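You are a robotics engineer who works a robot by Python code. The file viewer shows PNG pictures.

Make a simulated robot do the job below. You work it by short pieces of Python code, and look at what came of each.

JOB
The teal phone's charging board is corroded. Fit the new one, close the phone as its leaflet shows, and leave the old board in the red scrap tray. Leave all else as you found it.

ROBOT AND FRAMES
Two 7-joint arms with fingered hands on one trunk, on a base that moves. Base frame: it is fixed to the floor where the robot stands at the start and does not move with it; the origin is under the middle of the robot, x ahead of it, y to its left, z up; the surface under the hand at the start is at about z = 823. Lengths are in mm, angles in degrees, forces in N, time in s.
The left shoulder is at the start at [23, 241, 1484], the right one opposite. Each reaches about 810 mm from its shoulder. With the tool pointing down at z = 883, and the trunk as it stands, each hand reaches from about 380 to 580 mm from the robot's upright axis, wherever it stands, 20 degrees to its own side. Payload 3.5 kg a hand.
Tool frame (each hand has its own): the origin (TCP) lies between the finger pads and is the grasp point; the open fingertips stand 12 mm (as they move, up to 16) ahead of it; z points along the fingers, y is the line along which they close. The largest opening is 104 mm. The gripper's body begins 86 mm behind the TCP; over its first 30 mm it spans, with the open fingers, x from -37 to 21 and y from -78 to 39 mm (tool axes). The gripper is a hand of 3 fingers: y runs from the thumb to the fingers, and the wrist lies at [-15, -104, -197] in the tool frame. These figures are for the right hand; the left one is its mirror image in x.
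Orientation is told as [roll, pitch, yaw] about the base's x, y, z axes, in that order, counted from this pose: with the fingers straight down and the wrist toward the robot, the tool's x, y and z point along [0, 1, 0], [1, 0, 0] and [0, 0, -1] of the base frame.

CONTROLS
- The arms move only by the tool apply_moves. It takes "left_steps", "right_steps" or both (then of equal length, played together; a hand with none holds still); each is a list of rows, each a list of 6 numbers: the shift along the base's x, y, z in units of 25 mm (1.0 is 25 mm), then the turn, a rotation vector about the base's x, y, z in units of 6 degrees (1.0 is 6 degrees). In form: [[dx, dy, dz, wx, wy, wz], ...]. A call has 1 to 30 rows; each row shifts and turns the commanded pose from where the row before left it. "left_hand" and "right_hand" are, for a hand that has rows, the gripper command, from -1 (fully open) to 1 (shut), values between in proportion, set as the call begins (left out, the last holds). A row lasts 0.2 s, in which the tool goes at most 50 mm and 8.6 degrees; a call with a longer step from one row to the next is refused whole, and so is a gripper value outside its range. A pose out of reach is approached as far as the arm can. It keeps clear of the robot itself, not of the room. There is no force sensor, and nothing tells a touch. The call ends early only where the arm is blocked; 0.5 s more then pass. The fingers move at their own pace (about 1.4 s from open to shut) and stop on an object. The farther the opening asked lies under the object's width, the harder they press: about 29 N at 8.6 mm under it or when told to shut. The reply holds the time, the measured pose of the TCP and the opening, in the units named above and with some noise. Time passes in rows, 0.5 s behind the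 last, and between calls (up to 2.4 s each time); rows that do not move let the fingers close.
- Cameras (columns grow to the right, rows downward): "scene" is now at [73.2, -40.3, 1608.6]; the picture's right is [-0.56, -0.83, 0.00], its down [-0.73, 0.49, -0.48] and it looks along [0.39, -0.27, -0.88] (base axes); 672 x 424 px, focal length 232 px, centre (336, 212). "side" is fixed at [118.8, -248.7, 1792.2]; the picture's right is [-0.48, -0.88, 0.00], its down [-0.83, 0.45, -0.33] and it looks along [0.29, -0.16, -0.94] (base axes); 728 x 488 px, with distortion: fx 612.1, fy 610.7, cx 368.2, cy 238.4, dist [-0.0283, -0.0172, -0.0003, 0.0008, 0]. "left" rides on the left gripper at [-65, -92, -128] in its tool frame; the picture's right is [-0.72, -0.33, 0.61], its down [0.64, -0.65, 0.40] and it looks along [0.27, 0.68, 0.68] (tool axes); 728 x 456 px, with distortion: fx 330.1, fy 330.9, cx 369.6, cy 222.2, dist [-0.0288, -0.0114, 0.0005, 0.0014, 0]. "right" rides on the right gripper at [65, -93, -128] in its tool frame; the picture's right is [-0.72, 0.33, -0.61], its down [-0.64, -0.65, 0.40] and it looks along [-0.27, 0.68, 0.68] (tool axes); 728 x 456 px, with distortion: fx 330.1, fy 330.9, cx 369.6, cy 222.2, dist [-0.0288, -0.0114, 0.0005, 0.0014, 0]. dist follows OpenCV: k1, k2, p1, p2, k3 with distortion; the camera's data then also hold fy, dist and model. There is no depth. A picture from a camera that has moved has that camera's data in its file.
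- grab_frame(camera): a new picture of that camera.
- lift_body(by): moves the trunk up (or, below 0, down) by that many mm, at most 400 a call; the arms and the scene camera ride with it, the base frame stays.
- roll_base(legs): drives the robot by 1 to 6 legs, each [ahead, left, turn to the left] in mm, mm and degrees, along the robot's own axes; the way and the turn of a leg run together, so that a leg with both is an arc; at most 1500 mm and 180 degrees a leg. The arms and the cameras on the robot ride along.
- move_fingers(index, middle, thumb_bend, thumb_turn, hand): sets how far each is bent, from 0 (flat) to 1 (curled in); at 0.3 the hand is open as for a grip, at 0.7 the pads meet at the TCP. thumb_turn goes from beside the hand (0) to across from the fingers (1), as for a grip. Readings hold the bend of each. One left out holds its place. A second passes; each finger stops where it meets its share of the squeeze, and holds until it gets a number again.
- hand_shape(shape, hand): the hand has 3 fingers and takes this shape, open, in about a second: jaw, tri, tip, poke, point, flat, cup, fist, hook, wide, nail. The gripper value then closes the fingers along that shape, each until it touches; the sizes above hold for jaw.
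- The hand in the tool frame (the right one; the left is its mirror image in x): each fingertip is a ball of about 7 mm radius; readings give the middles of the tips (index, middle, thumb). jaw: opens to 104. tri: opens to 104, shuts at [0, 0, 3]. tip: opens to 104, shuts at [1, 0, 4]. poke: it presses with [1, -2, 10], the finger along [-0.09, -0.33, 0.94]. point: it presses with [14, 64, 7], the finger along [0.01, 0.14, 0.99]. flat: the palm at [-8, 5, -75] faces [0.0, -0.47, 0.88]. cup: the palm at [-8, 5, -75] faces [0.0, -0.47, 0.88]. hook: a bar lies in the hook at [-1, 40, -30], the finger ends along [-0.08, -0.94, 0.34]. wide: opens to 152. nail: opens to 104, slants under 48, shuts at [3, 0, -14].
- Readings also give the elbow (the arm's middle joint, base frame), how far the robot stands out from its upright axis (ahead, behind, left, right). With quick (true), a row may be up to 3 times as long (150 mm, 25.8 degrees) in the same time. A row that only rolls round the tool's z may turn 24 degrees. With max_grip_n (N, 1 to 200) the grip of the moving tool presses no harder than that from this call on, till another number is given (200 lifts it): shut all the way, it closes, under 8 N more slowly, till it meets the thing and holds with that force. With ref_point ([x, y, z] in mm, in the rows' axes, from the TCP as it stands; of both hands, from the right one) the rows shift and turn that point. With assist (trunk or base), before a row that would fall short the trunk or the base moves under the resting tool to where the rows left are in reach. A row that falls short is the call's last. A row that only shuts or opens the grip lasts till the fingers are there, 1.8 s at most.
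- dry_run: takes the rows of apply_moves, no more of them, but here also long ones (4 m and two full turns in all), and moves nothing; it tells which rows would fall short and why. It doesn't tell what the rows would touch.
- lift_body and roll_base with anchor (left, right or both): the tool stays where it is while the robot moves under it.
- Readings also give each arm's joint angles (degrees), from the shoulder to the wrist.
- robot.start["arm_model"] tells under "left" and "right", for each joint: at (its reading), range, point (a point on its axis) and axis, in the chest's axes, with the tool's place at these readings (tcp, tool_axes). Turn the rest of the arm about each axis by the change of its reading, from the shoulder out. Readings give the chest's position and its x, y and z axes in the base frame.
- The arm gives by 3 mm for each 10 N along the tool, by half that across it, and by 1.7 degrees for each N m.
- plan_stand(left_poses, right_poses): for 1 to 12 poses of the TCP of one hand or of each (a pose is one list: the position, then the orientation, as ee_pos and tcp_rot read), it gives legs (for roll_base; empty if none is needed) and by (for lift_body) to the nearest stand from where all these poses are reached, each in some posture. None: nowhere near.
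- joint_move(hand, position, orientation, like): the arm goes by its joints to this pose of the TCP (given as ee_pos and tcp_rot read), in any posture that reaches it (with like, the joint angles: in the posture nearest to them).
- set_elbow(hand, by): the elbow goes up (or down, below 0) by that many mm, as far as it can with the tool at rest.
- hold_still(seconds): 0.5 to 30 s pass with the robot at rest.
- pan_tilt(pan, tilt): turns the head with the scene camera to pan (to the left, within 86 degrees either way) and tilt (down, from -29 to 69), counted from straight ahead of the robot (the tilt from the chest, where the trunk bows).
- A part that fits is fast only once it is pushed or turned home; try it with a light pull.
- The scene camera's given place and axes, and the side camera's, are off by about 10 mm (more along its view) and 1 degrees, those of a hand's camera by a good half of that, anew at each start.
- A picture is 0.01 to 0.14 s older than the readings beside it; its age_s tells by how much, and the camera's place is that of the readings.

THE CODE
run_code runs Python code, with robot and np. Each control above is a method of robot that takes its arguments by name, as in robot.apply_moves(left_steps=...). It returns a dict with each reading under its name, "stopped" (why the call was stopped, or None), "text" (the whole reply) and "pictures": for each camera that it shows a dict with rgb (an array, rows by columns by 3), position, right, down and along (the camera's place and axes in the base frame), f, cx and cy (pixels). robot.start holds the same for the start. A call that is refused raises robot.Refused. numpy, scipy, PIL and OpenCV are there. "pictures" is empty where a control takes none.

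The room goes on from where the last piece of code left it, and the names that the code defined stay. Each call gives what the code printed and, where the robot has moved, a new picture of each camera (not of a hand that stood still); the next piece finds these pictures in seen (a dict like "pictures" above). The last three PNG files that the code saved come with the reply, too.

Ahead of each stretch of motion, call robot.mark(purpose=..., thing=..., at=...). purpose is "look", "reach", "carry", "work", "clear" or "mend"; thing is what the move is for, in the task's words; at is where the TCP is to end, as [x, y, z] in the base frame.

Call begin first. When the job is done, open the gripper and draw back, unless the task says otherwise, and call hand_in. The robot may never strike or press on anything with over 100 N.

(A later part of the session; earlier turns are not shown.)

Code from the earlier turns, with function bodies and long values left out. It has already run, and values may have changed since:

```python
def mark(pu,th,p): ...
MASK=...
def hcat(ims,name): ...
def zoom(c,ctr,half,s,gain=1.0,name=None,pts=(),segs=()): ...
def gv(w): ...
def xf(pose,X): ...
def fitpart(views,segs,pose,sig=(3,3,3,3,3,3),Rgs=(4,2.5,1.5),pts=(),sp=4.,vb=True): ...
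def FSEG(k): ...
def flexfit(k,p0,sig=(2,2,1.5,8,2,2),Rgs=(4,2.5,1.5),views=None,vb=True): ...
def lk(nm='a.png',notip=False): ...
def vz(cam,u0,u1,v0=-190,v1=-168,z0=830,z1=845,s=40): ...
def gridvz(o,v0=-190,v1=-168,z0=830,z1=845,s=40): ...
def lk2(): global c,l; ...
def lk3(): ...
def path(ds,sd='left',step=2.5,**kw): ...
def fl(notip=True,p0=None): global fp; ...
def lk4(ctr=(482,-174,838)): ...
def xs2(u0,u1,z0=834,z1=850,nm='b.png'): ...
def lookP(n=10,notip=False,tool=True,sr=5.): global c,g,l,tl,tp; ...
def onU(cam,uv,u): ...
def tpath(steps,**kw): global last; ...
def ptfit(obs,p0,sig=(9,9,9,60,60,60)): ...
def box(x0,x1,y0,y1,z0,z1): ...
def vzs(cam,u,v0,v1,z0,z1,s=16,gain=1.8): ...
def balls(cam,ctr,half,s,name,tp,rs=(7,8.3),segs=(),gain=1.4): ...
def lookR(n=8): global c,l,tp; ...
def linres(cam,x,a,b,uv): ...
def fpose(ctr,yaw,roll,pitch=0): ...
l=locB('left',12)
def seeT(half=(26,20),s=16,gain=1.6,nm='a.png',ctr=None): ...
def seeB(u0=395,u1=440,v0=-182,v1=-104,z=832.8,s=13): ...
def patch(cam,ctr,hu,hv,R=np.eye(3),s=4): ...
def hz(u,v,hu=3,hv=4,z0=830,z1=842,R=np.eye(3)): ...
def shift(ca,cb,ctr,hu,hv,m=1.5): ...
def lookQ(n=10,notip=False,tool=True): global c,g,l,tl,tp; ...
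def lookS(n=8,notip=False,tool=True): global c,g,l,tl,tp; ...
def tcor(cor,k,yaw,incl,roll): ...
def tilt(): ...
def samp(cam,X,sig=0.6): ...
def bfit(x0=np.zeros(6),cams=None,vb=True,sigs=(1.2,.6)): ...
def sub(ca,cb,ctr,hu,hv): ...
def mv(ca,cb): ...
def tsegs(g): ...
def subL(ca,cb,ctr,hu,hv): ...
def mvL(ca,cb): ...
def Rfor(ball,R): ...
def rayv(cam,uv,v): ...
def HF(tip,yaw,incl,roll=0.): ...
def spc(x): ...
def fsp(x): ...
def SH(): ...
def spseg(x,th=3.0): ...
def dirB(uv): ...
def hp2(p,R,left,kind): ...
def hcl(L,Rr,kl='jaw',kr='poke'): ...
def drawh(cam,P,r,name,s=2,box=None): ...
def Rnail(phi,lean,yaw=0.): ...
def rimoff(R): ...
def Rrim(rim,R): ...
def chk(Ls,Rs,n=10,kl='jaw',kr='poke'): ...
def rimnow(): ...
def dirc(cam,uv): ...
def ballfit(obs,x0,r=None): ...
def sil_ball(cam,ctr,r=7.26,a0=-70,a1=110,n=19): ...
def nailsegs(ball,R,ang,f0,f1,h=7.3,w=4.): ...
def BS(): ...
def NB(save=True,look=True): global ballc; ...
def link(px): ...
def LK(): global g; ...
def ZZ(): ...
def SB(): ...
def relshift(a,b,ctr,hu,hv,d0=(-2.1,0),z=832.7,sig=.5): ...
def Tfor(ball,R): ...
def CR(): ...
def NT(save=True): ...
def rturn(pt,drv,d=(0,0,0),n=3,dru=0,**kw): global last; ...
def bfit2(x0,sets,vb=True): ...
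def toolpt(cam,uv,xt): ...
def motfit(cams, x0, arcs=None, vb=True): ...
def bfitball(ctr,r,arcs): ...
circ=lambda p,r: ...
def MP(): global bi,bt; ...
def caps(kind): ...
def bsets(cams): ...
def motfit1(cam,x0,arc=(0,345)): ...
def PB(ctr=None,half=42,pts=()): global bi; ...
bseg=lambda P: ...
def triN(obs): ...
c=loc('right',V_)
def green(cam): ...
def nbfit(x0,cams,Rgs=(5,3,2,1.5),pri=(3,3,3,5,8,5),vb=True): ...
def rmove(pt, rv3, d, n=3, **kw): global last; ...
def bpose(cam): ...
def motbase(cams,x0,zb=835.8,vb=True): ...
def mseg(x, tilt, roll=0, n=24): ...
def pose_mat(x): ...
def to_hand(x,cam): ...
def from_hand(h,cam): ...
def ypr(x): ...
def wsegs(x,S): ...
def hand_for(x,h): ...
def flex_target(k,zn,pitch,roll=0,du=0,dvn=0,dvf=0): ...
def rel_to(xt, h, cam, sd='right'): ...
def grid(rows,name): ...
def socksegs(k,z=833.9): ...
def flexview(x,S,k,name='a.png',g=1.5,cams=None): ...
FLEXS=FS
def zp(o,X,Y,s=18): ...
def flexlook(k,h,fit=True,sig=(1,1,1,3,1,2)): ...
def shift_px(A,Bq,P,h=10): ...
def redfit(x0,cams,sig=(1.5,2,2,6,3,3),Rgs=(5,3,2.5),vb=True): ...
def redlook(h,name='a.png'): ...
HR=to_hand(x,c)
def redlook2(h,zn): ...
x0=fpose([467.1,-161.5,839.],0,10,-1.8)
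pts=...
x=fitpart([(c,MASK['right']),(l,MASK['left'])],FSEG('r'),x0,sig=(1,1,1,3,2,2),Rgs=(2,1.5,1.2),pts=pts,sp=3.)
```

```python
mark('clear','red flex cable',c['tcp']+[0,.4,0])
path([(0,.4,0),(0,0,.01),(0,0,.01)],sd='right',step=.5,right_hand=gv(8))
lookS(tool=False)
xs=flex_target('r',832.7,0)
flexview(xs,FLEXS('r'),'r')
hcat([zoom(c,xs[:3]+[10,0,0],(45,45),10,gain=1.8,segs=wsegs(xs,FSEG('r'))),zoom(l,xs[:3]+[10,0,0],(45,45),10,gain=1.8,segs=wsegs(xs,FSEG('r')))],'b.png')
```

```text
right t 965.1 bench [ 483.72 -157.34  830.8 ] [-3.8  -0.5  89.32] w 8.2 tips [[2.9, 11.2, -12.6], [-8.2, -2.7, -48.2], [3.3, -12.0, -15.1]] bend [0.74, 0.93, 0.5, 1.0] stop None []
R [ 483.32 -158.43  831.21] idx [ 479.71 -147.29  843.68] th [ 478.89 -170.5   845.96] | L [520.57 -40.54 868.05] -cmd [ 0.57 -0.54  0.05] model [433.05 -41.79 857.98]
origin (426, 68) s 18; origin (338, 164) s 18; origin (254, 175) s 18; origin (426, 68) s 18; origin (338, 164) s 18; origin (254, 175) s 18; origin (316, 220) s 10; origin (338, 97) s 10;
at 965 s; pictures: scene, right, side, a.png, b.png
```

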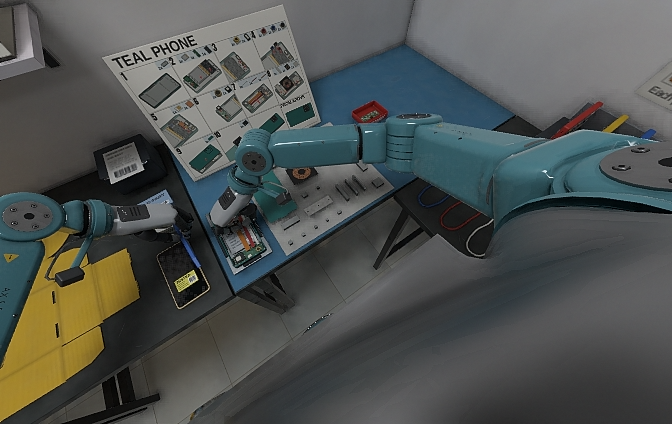

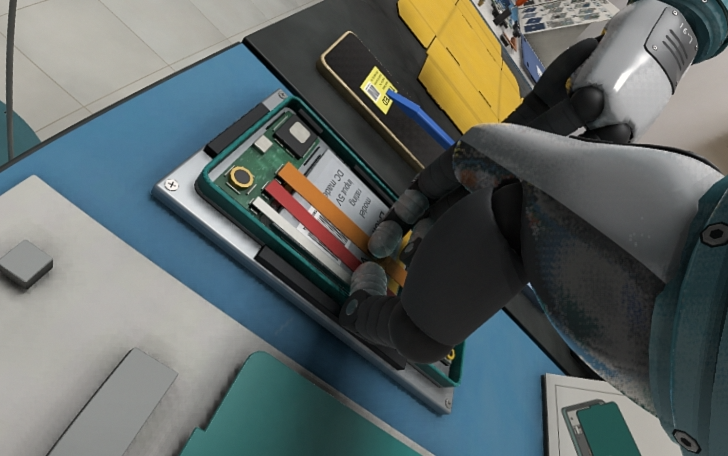

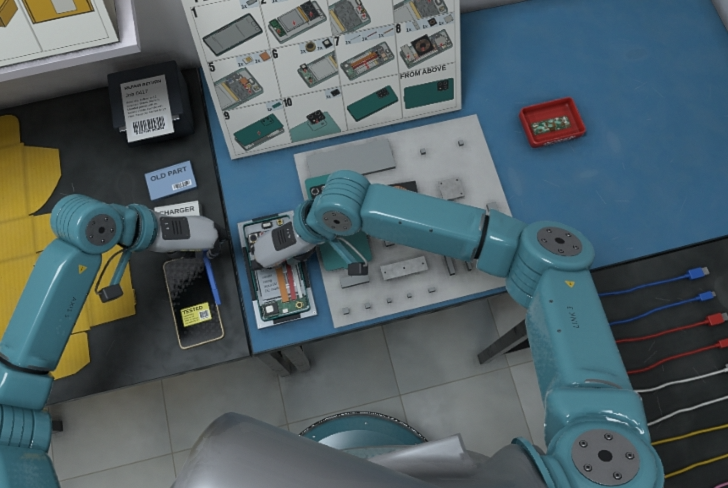

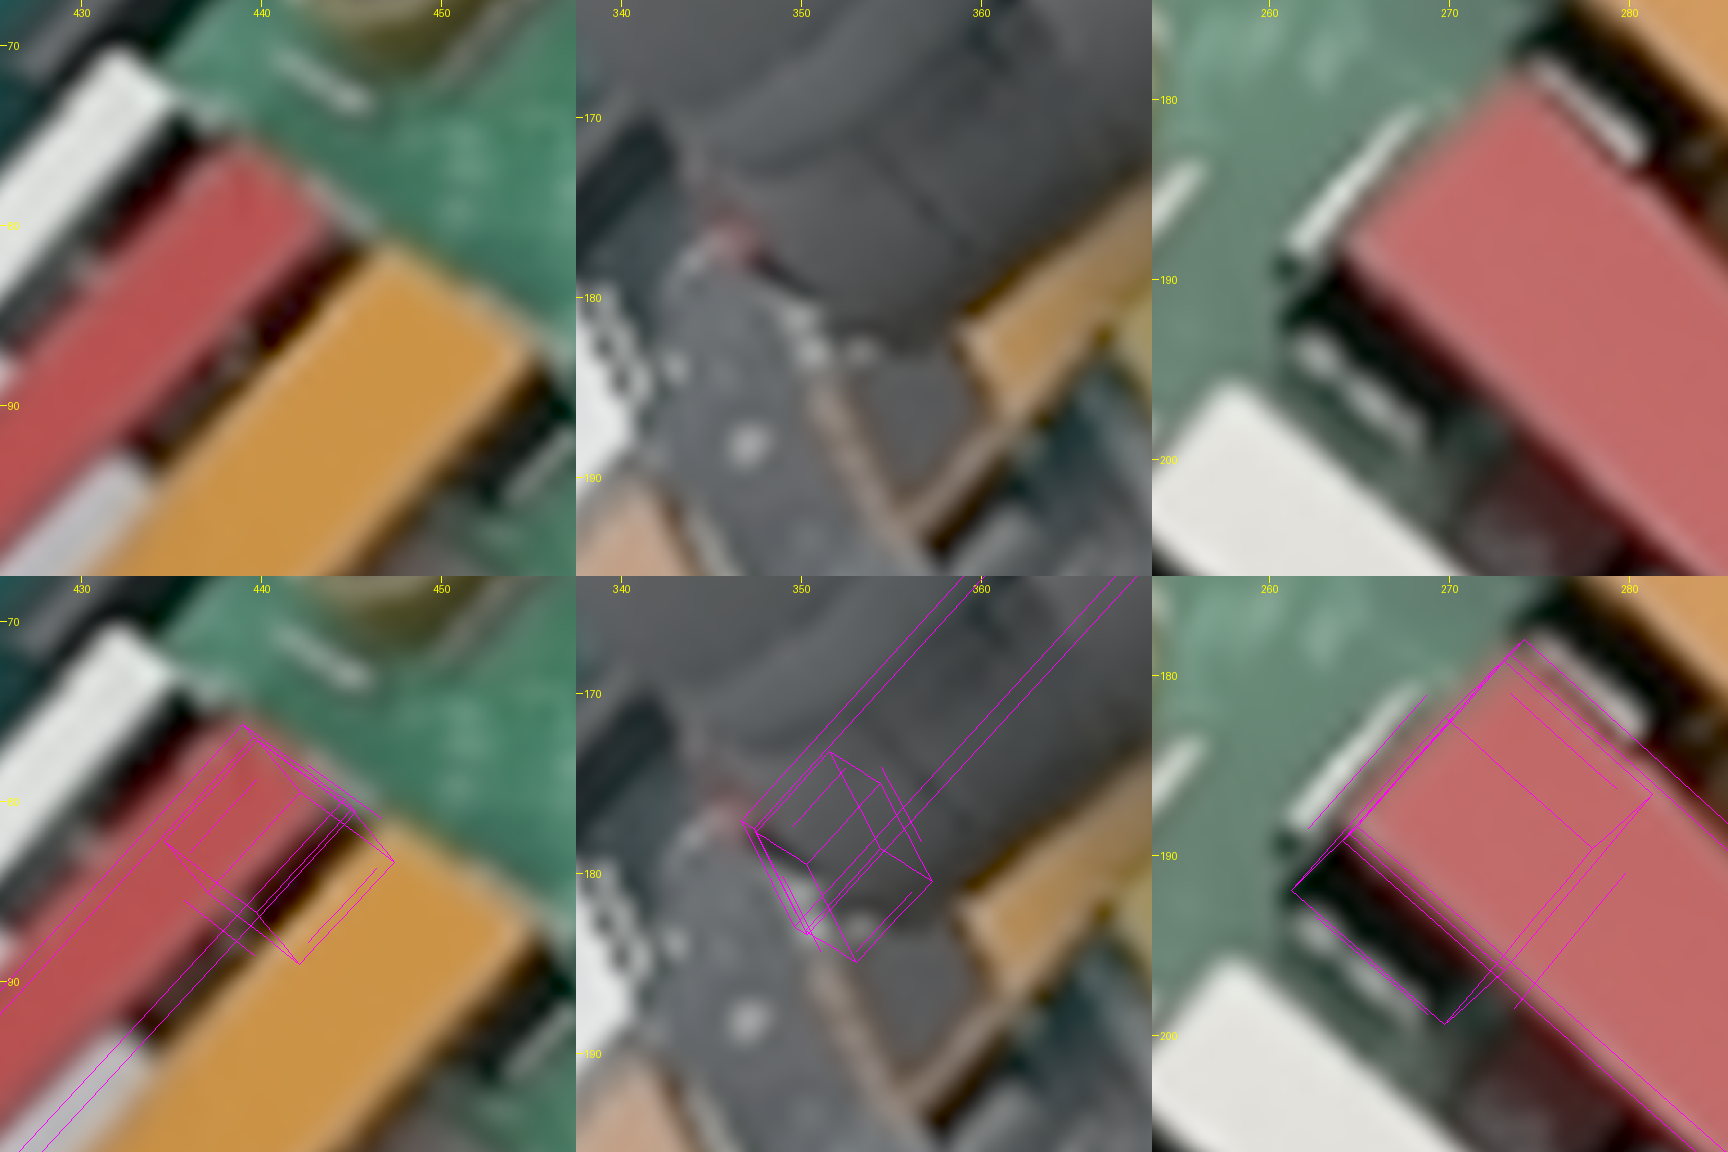

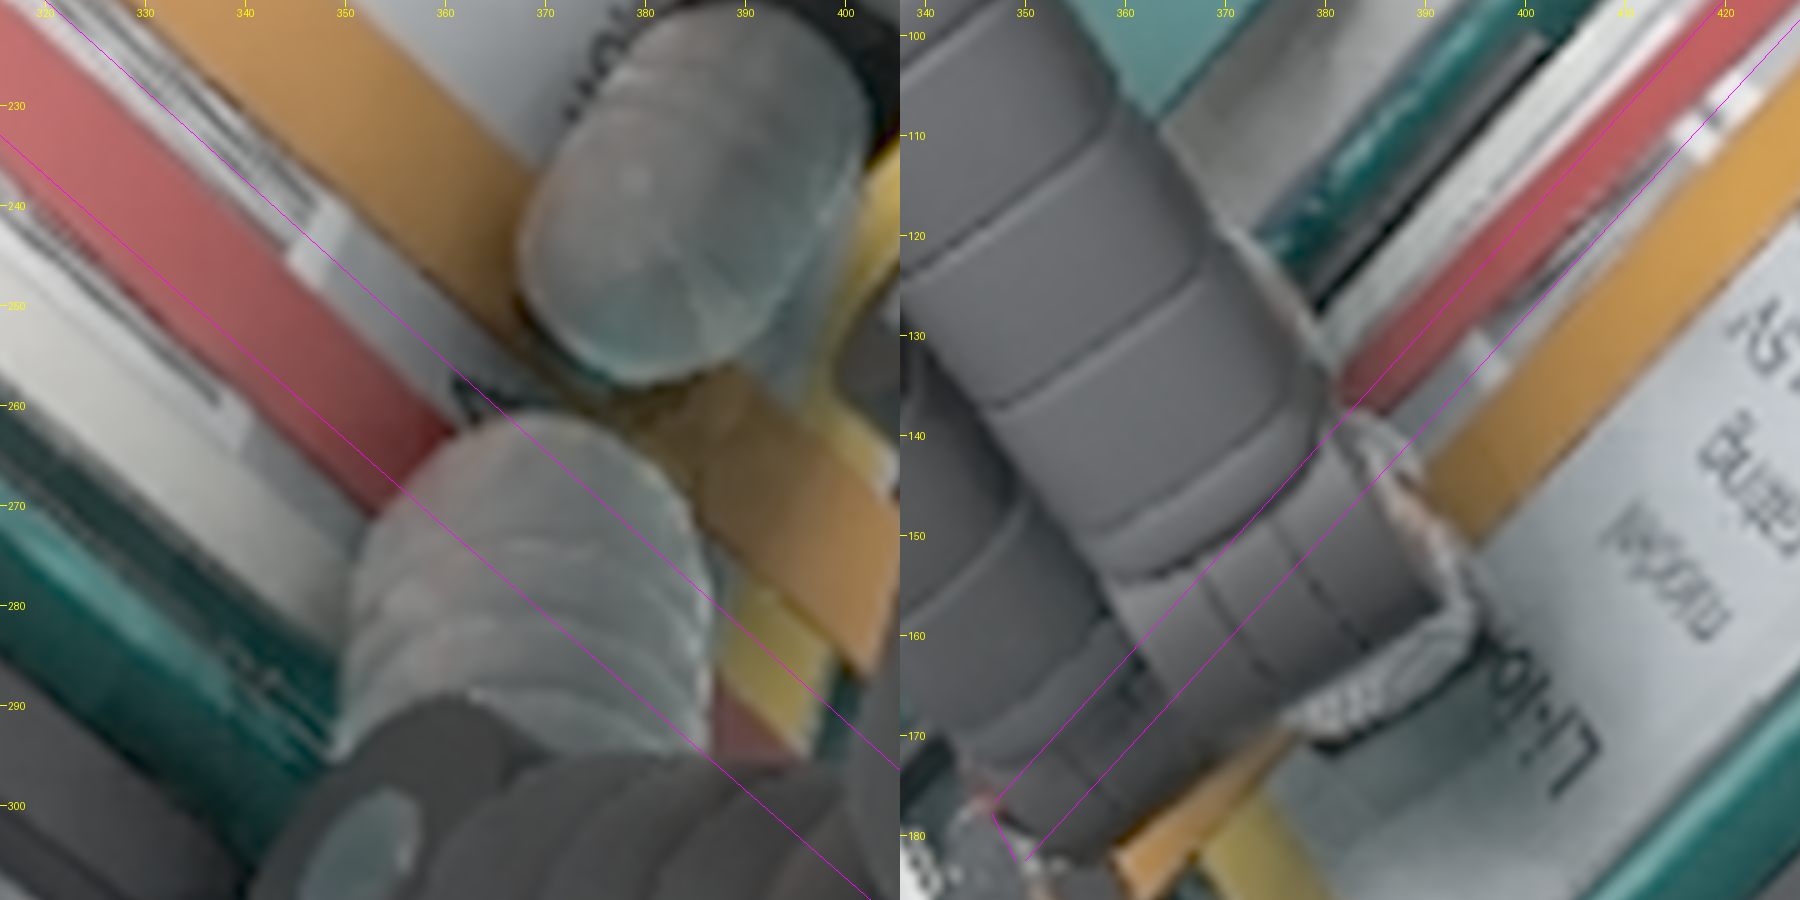

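```python
x0=fpose([467.2,-162.5,838.2],-2.2,-2,-1.6)
pts=[(l,(50.2,4.0,0),np.array([346.4,177.5])),(c,(-50.2,-4.0,0),np.array([264.2,187.7])),(c,(-50.2,4.0,0),np.array([274.3,177.7]))]
x=fitpart([(c,MASK['right']),(l,MASK['left'])],FSEG('r'),x0,sig=(1,1,1,5,2,2),Rgs=(3,2,1.5,1.2),pts=pts,sp=3.)
print(x[:3].round(2),ypr(x),xf(x,[(-47.4,0,-4),(47.4,0,-4)]).round(2).tolist(),to_hand(x,c)[0].round(2),xf(x,[(12,-4.1,0),(12,4.1,0)]).round(2))
hcat([zoom(c,x[:3]+[10,0,0],(45,45),10,gain=1.8,segs=wsegs(x,FSEG('r'))),zoom(l,x[:3]+[10,0,0],(45,45),10,gain=1.8,segs=wsegs(x,FSEG('r')))],'b.png')
```

```text
pose [ 467.13 -163.87  837.47    1.49   -0.97   -3.48] n [45, 64] med 0.24 sd [0.09 0.04 0.04 0.48 0.08 0.09]
[ 467.13 -163.87  837.47] [-3.5  -0.92  1.52] [[419.89, -160.88, 832.71], [514.51, -166.66, 834.23]] [15.67 -5.57 -7.36] [[ 478.86 -168.7   837.55]
 [ 479.35 -160.52  837.77]]
origin (315, 224) s 10; origin (336, 94) s 10;
at 965 s; pictures: b.png
```

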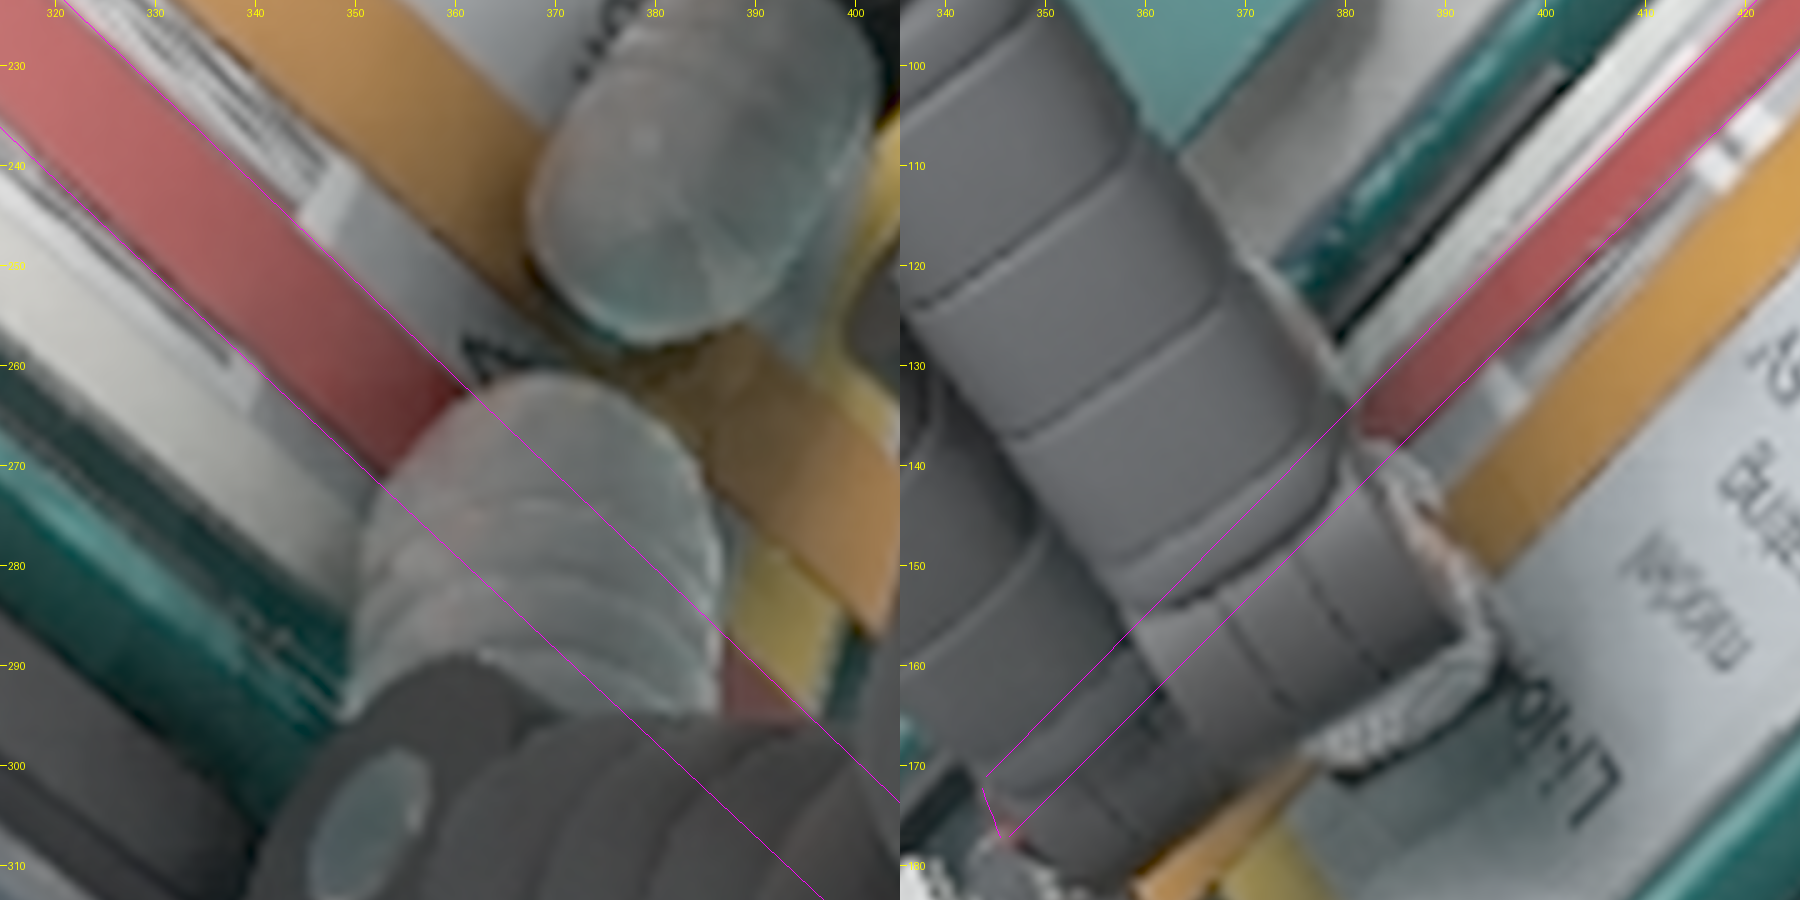

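```python
mark('mend','red flex cable',c['tcp']+[0,3.3,0])
path([(0,3.3,0)],sd='right',step=1.)
lookS(tool=False)
best=None
for yaw in (-3,-1.5,0):
    x0=fpose([467.2,-160.8+47.4*np.radians(yaw),837.3],yaw,0,-.7)
    x=flexfit('r',x0,sig=(.5,1,1,3,1,2),Rgs=(2,1.5,1.2),vb=True)
    print(ypr(x),xf(x,[(-47.4,0,-4),(47.4,0,-4)]).round(2).tolist())
flexview(xs,FLEXS('r'),'r')
hcat([zoom(c,xs[:3]+[10,0,0],(45,45),10,gain=1.8,segs=wsegs(xs,FSEG('r'))),zoom(l,xs[:3]+[10,0,0],(45,45),10,gain=1.8,segs=wsegs(xs,FSEG('r')))],'b.png')
```

```text
right t 966.0 bench [ 484.23 -155.75  831.1 ] [-3.8  -0.4  89.32] w 8.1 tips [[2.9, 11.2, -12.6], [-8.9, -4.3, -46.3], [2.7, -12.4, -15.0]] bend [0.74, 0.93, 0.5, 1.0] stop None []
R [ 483.84 -155.66  830.96] idx [ 480.23 -144.51  843.42] th [ 480.01 -168.13  845.66] | L [520.56 -40.5  868.04] -cmd [ 0.56 -0.5   0.04] model [433.04 -41.73 857.96]
pose [ 467.75 -162.83  836.89   -0.03    0.04   -2.93] n [37, 61] med 0.25 sd [0.08 0.05 0.05 0.51 0.09 0.1 ]
[-2.93  0.03 -0.04] [[420.41, -160.41, 832.91], [515.08, -165.25, 832.86]]
pose [ 466.93 -162.06  837.34   -0.95   -0.74   -1.78] n [43, 60] med 0.15 sd [0.09 0.04 0.04 0.45 0.08 0.09]
[-1.77 -0.75 -0.94] [[419.6, -160.66, 832.72], [514.35, -163.59, 833.96]]
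pose [ 466.94 -162.02  837.31   -1.     -0.68   -1.68] n [43, 61] med 0.16 sd [0.09 0.04 0.04 0.45 0.08 0.09]
[-1.68 -0.7  -0.99] [[419.61, -160.7, 832.74], [514.36, -163.47, 833.89]]
origin (426, 68) s 18; origin (338, 164) s 18; origin (250, 178) s 18; origin (426, 68) s 18; origin (338, 164) s 18; origin (250, 178) s 18; origin (314, 223) s 10; origin (338, 97) s 10;
at 966 s; pictures: scene, side, a.png, b.png
```

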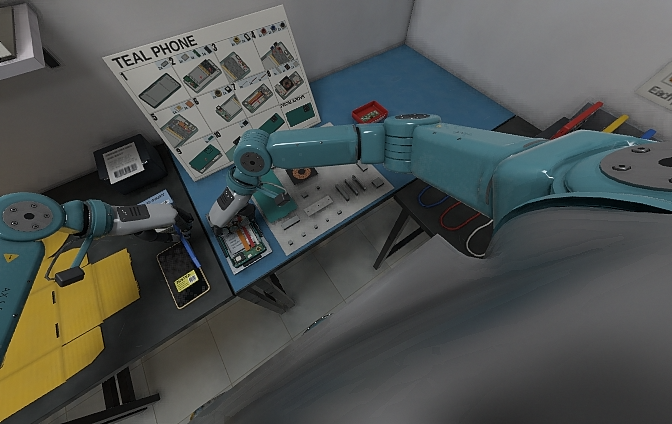

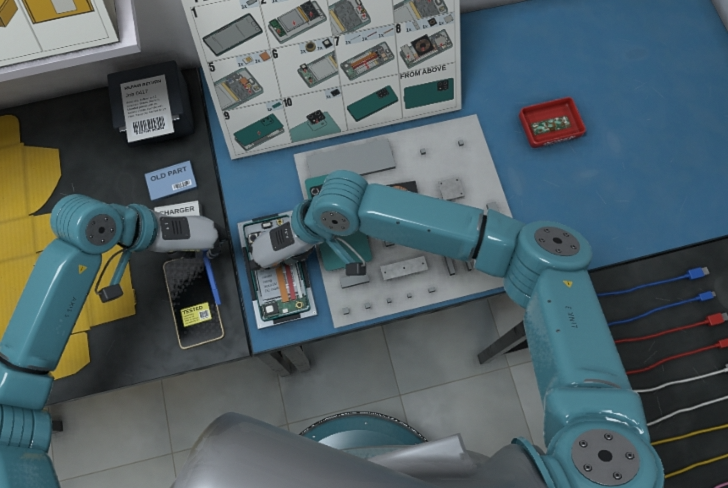

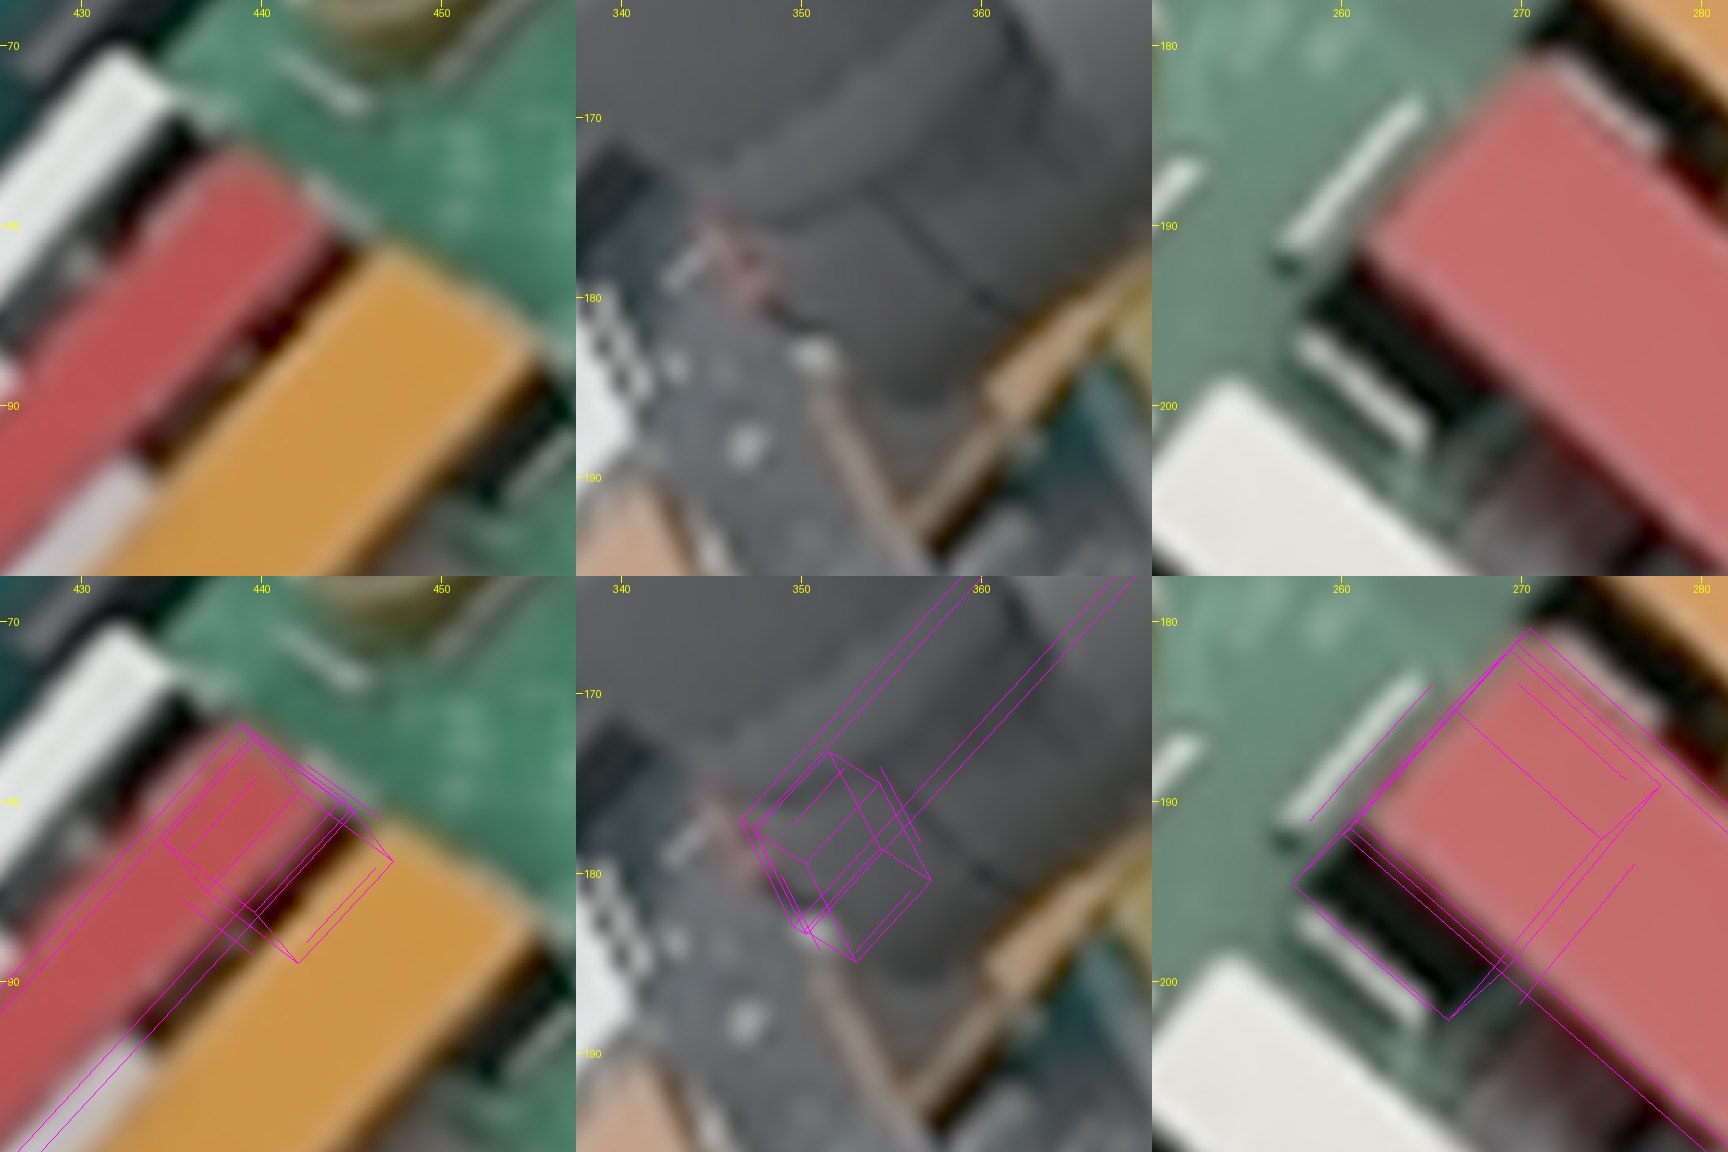

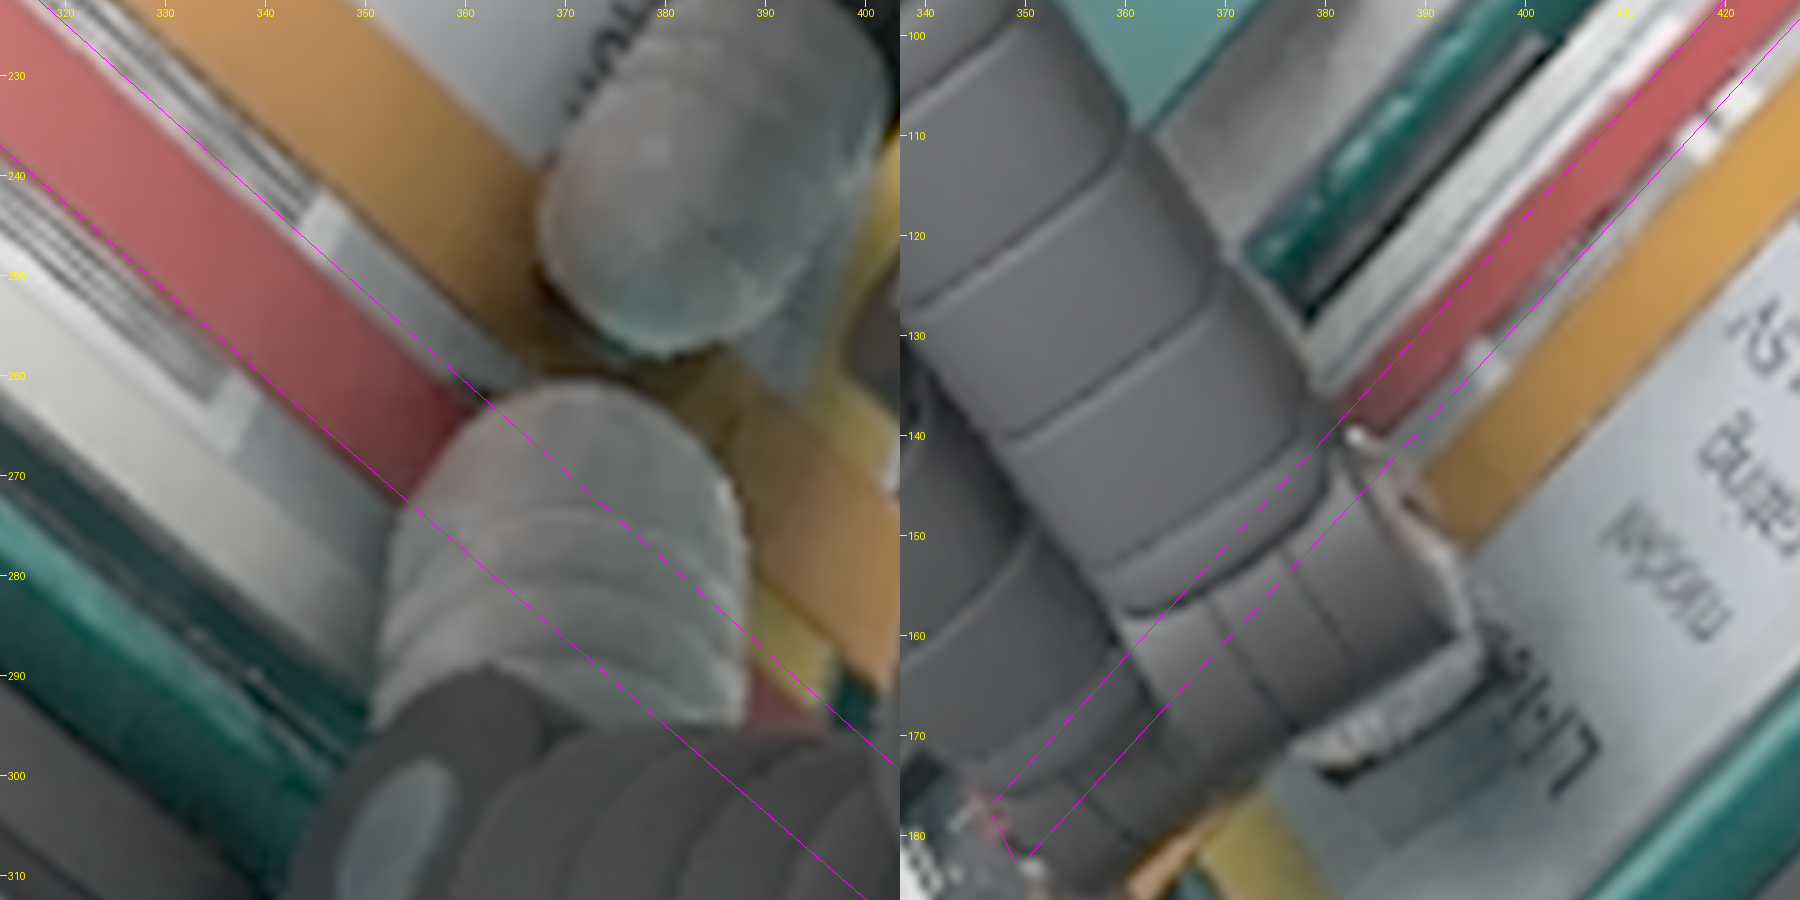

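```python
path([(0,2.1,0)],sd='right',step=.7)
def redchk():
    global x
    lookS(tool=False)
    for yaw,p in ((-1,-.7),(0,0),(.8,-.7)):
        x0=fpose([467.1,-160.7+47.4*np.radians(yaw),836.7-47.4*np.radians(p)],yaw,0,p)
        x=flexfit('r',x0,sig=(.5,1,1,3,1,2),Rgs=(2,1.5,1.2),vb=True)
        print(ypr(x),xf(x,[(-47.4,0,-4),(47.4,0,-4)]).round(2).tolist())
    flexview(xs,FLEXS('r'),'r')
redchk()
```

```text
right t 966.9 bench [ 483.31 -152.27  830.5 ] [-3.8  -0.4  89.32] w 8.1 tips [[2.9, 11.2, -12.6], [-8.9, -4.3, -46.3], [2.7, -12.4, -15.0]] bend [0.74, 0.93, 0.5, 1.0] stop None []
R [ 483.81 -152.2   831.2 ] idx [ 480.21 -141.06  843.67] th [ 479.99 -164.68  845.9 ] | L [520.7  -40.28 868.29] -cmd [ 0.7  -0.28  0.29] model [433.19 -41.48 858.19]
pose [ 467.85 -161.47  837.05   -1.26   -0.07   -0.95] n [48, 60] med 0.22 sd [0.08 0.04 0.04 0.49 0.08 0.09]
[-0.95 -0.08 -1.26] [[420.46, -160.78, 832.98], [515.24, -162.34, 833.12]]
pose [ 467.73 -161.24  836.81   -0.37    0.26   -0.55] n [46, 65] med 0.26 sd [0.1  0.04 0.04 0.5  0.08 0.09]
[-0.55  0.25 -0.37] [[420.32, -160.81, 833.02], [515.11, -161.72, 832.6]]
pose [ 467.79 -161.22  836.84   -0.42    0.21   -0.51] n [45, 65] med 0.27 sd [0.09 0.05 0.04 0.5  0.08 0.09]
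[-0.51  0.2  -0.42] [[420.38, -160.83, 833.01], [515.18, -161.67, 832.67]]
origin (426, 68) s 18; origin (338, 164) s 18; origin (246, 182) s 18; origin (426, 68) s 18; origin (338, 164) s 18; origin (246, 182) s 18;
at 967 s; pictures: scene, right, side, a.png
```

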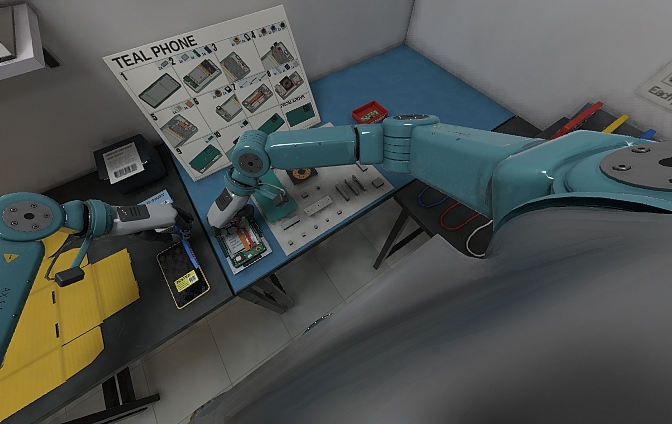

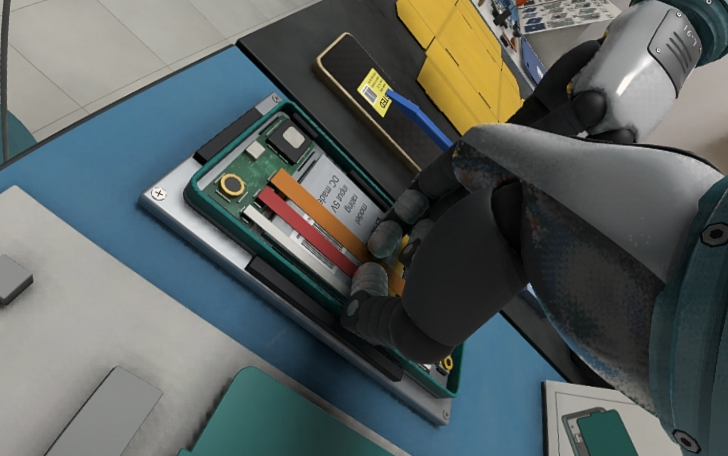

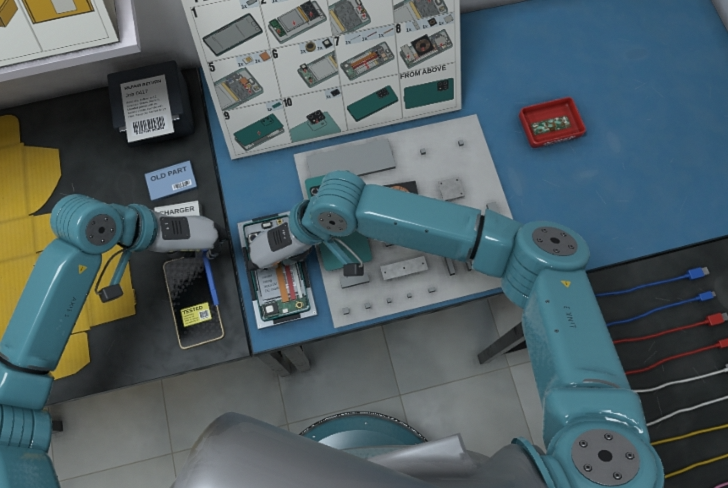

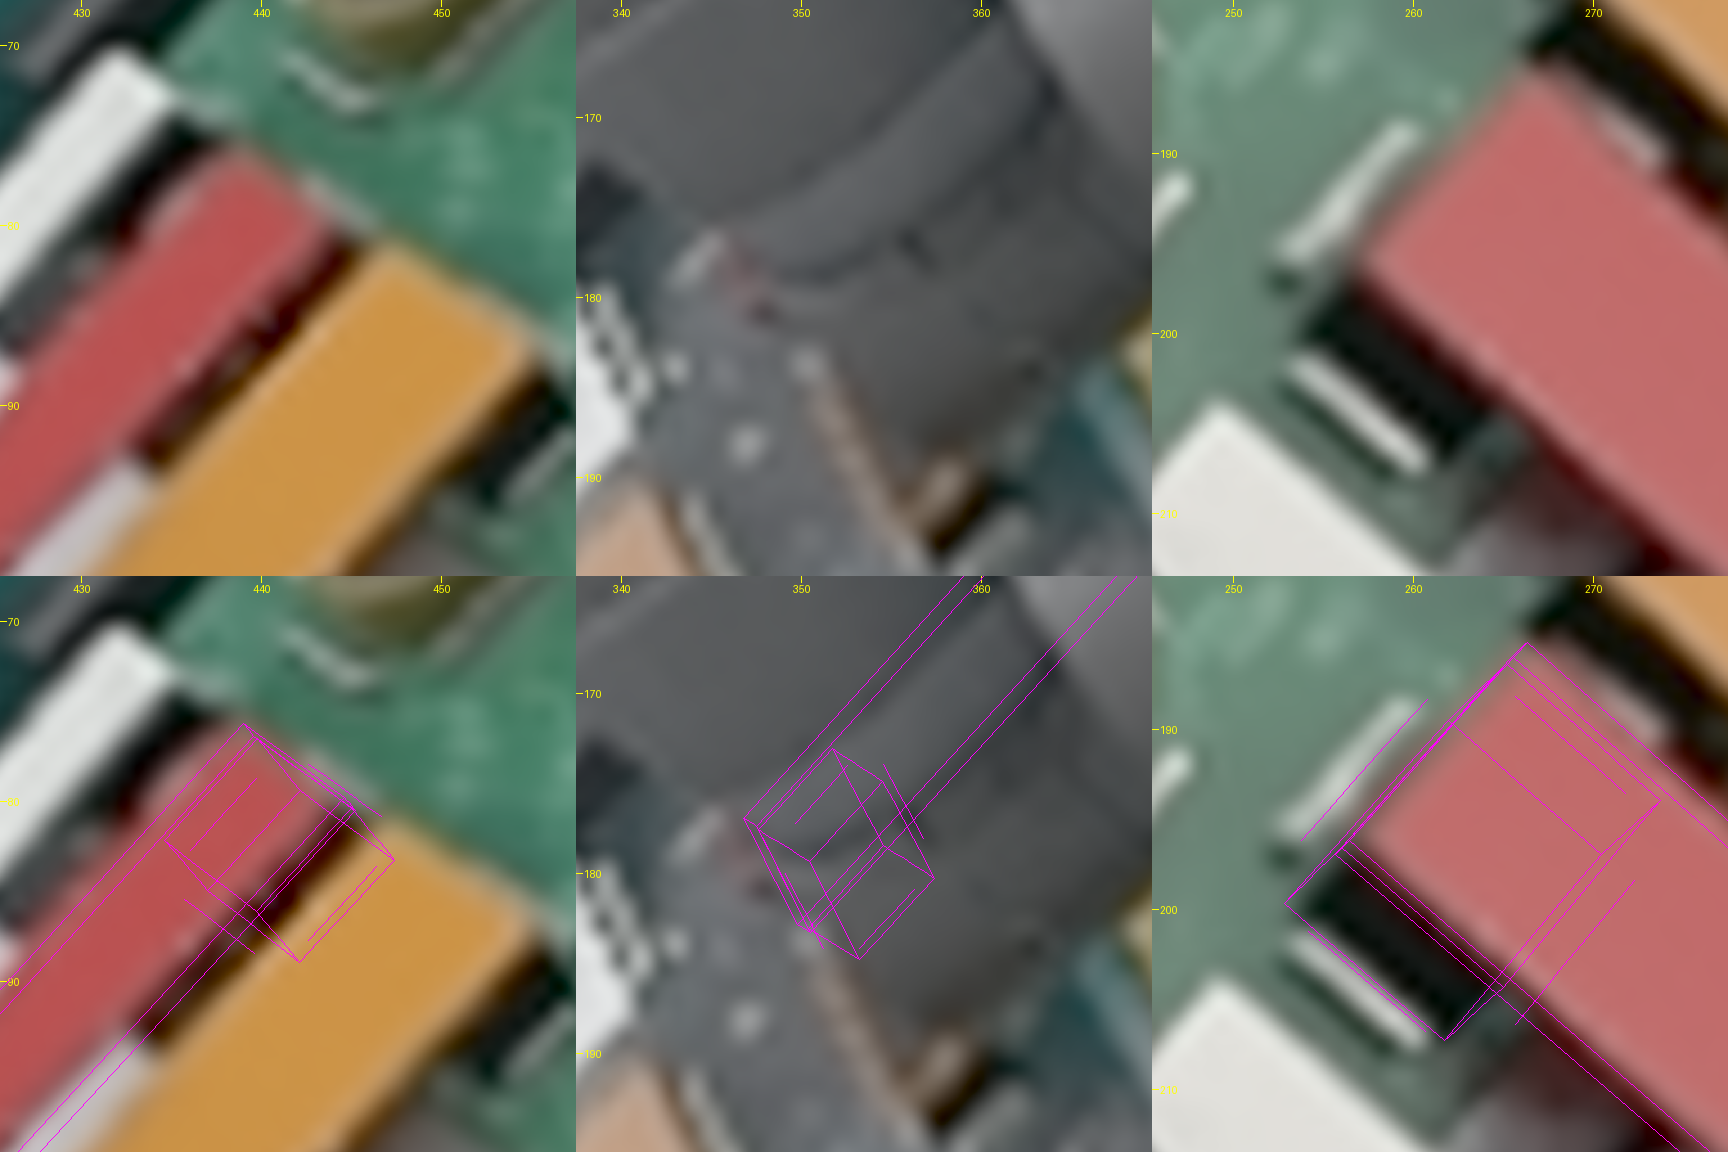

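```python
mark('clear','red flex cable',c['tcp']+[-3,0,6])
path([(0,0,2),(-1,0,4)],sd='right',step=2.)
redchk()
hcat([zoom(c,xs[:3]+[10,0,0],(45,45),10,gain=1.8,segs=wsegs(xs,FSEG('r'))),zoom(l,xs[:3]+[10,0,0],(45,45),10,gain=1.8,segs=wsegs(xs,FSEG('r')))],'b.png')
```

```text
right t 968.1 bench [ 482.32 -152.43  836.2 ] [-3.9  -0.4  89.32] w 8.1 tips [[2.9, 11.2, -12.6], [-8.9, -4.3, -46.3], [2.7, -12.4, -15.0]] bend [0.74, 0.93, 0.5, 1.0] stop None []
R [ 482.5  -152.72  836.69] idx [ 478.89 -141.58  849.15] th [ 478.69 -165.19  851.39] | L [520.68 -40.43 868.2 ] -cmd [ 0.68 -0.43  0.2 ] model [433.16 -41.63 858.11]
pose [ 467.02 -161.58  837.43   -0.86   -0.71   -1.23] n [46, 67] med 0.23 sd [0.09 0.04 0.04 0.48 0.08 0.09]
[-1.22 -0.72 -0.85] [[419.69, -160.63, 832.83], [514.46, -162.65, 834.03]]
pose [ 467.03 -161.46  837.23   -1.38   -0.34   -1.02] n [47, 62] med 0.21 sd [0.09 0.04 0.04 0.48 0.08 0.09]
[-1.01 -0.35 -1.38] [[419.66, -160.72, 832.94], [514.45, -162.4, 833.53]]
pose [ 466.97 -160.91  837.48   -4.18   -0.61   -0.27] n [39, 65] med 0.25 sd [0.09 0.05 0.05 0.52 0.09 0.1 ]
[-0.25 -0.62 -4.18] [[419.61, -161.0, 832.98], [514.41, -161.41, 834.0]]
origin (426, 68) s 18; origin (338, 164) s 18; origin (244, 189) s 18; origin (426, 68) s 18; origin (338, 164) s 18; origin (244, 189) s 18; origin (307, 232) s 10; origin (338, 97) s 10;
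at 968 s; pictures: scene, right, side, a.png, b.png
```

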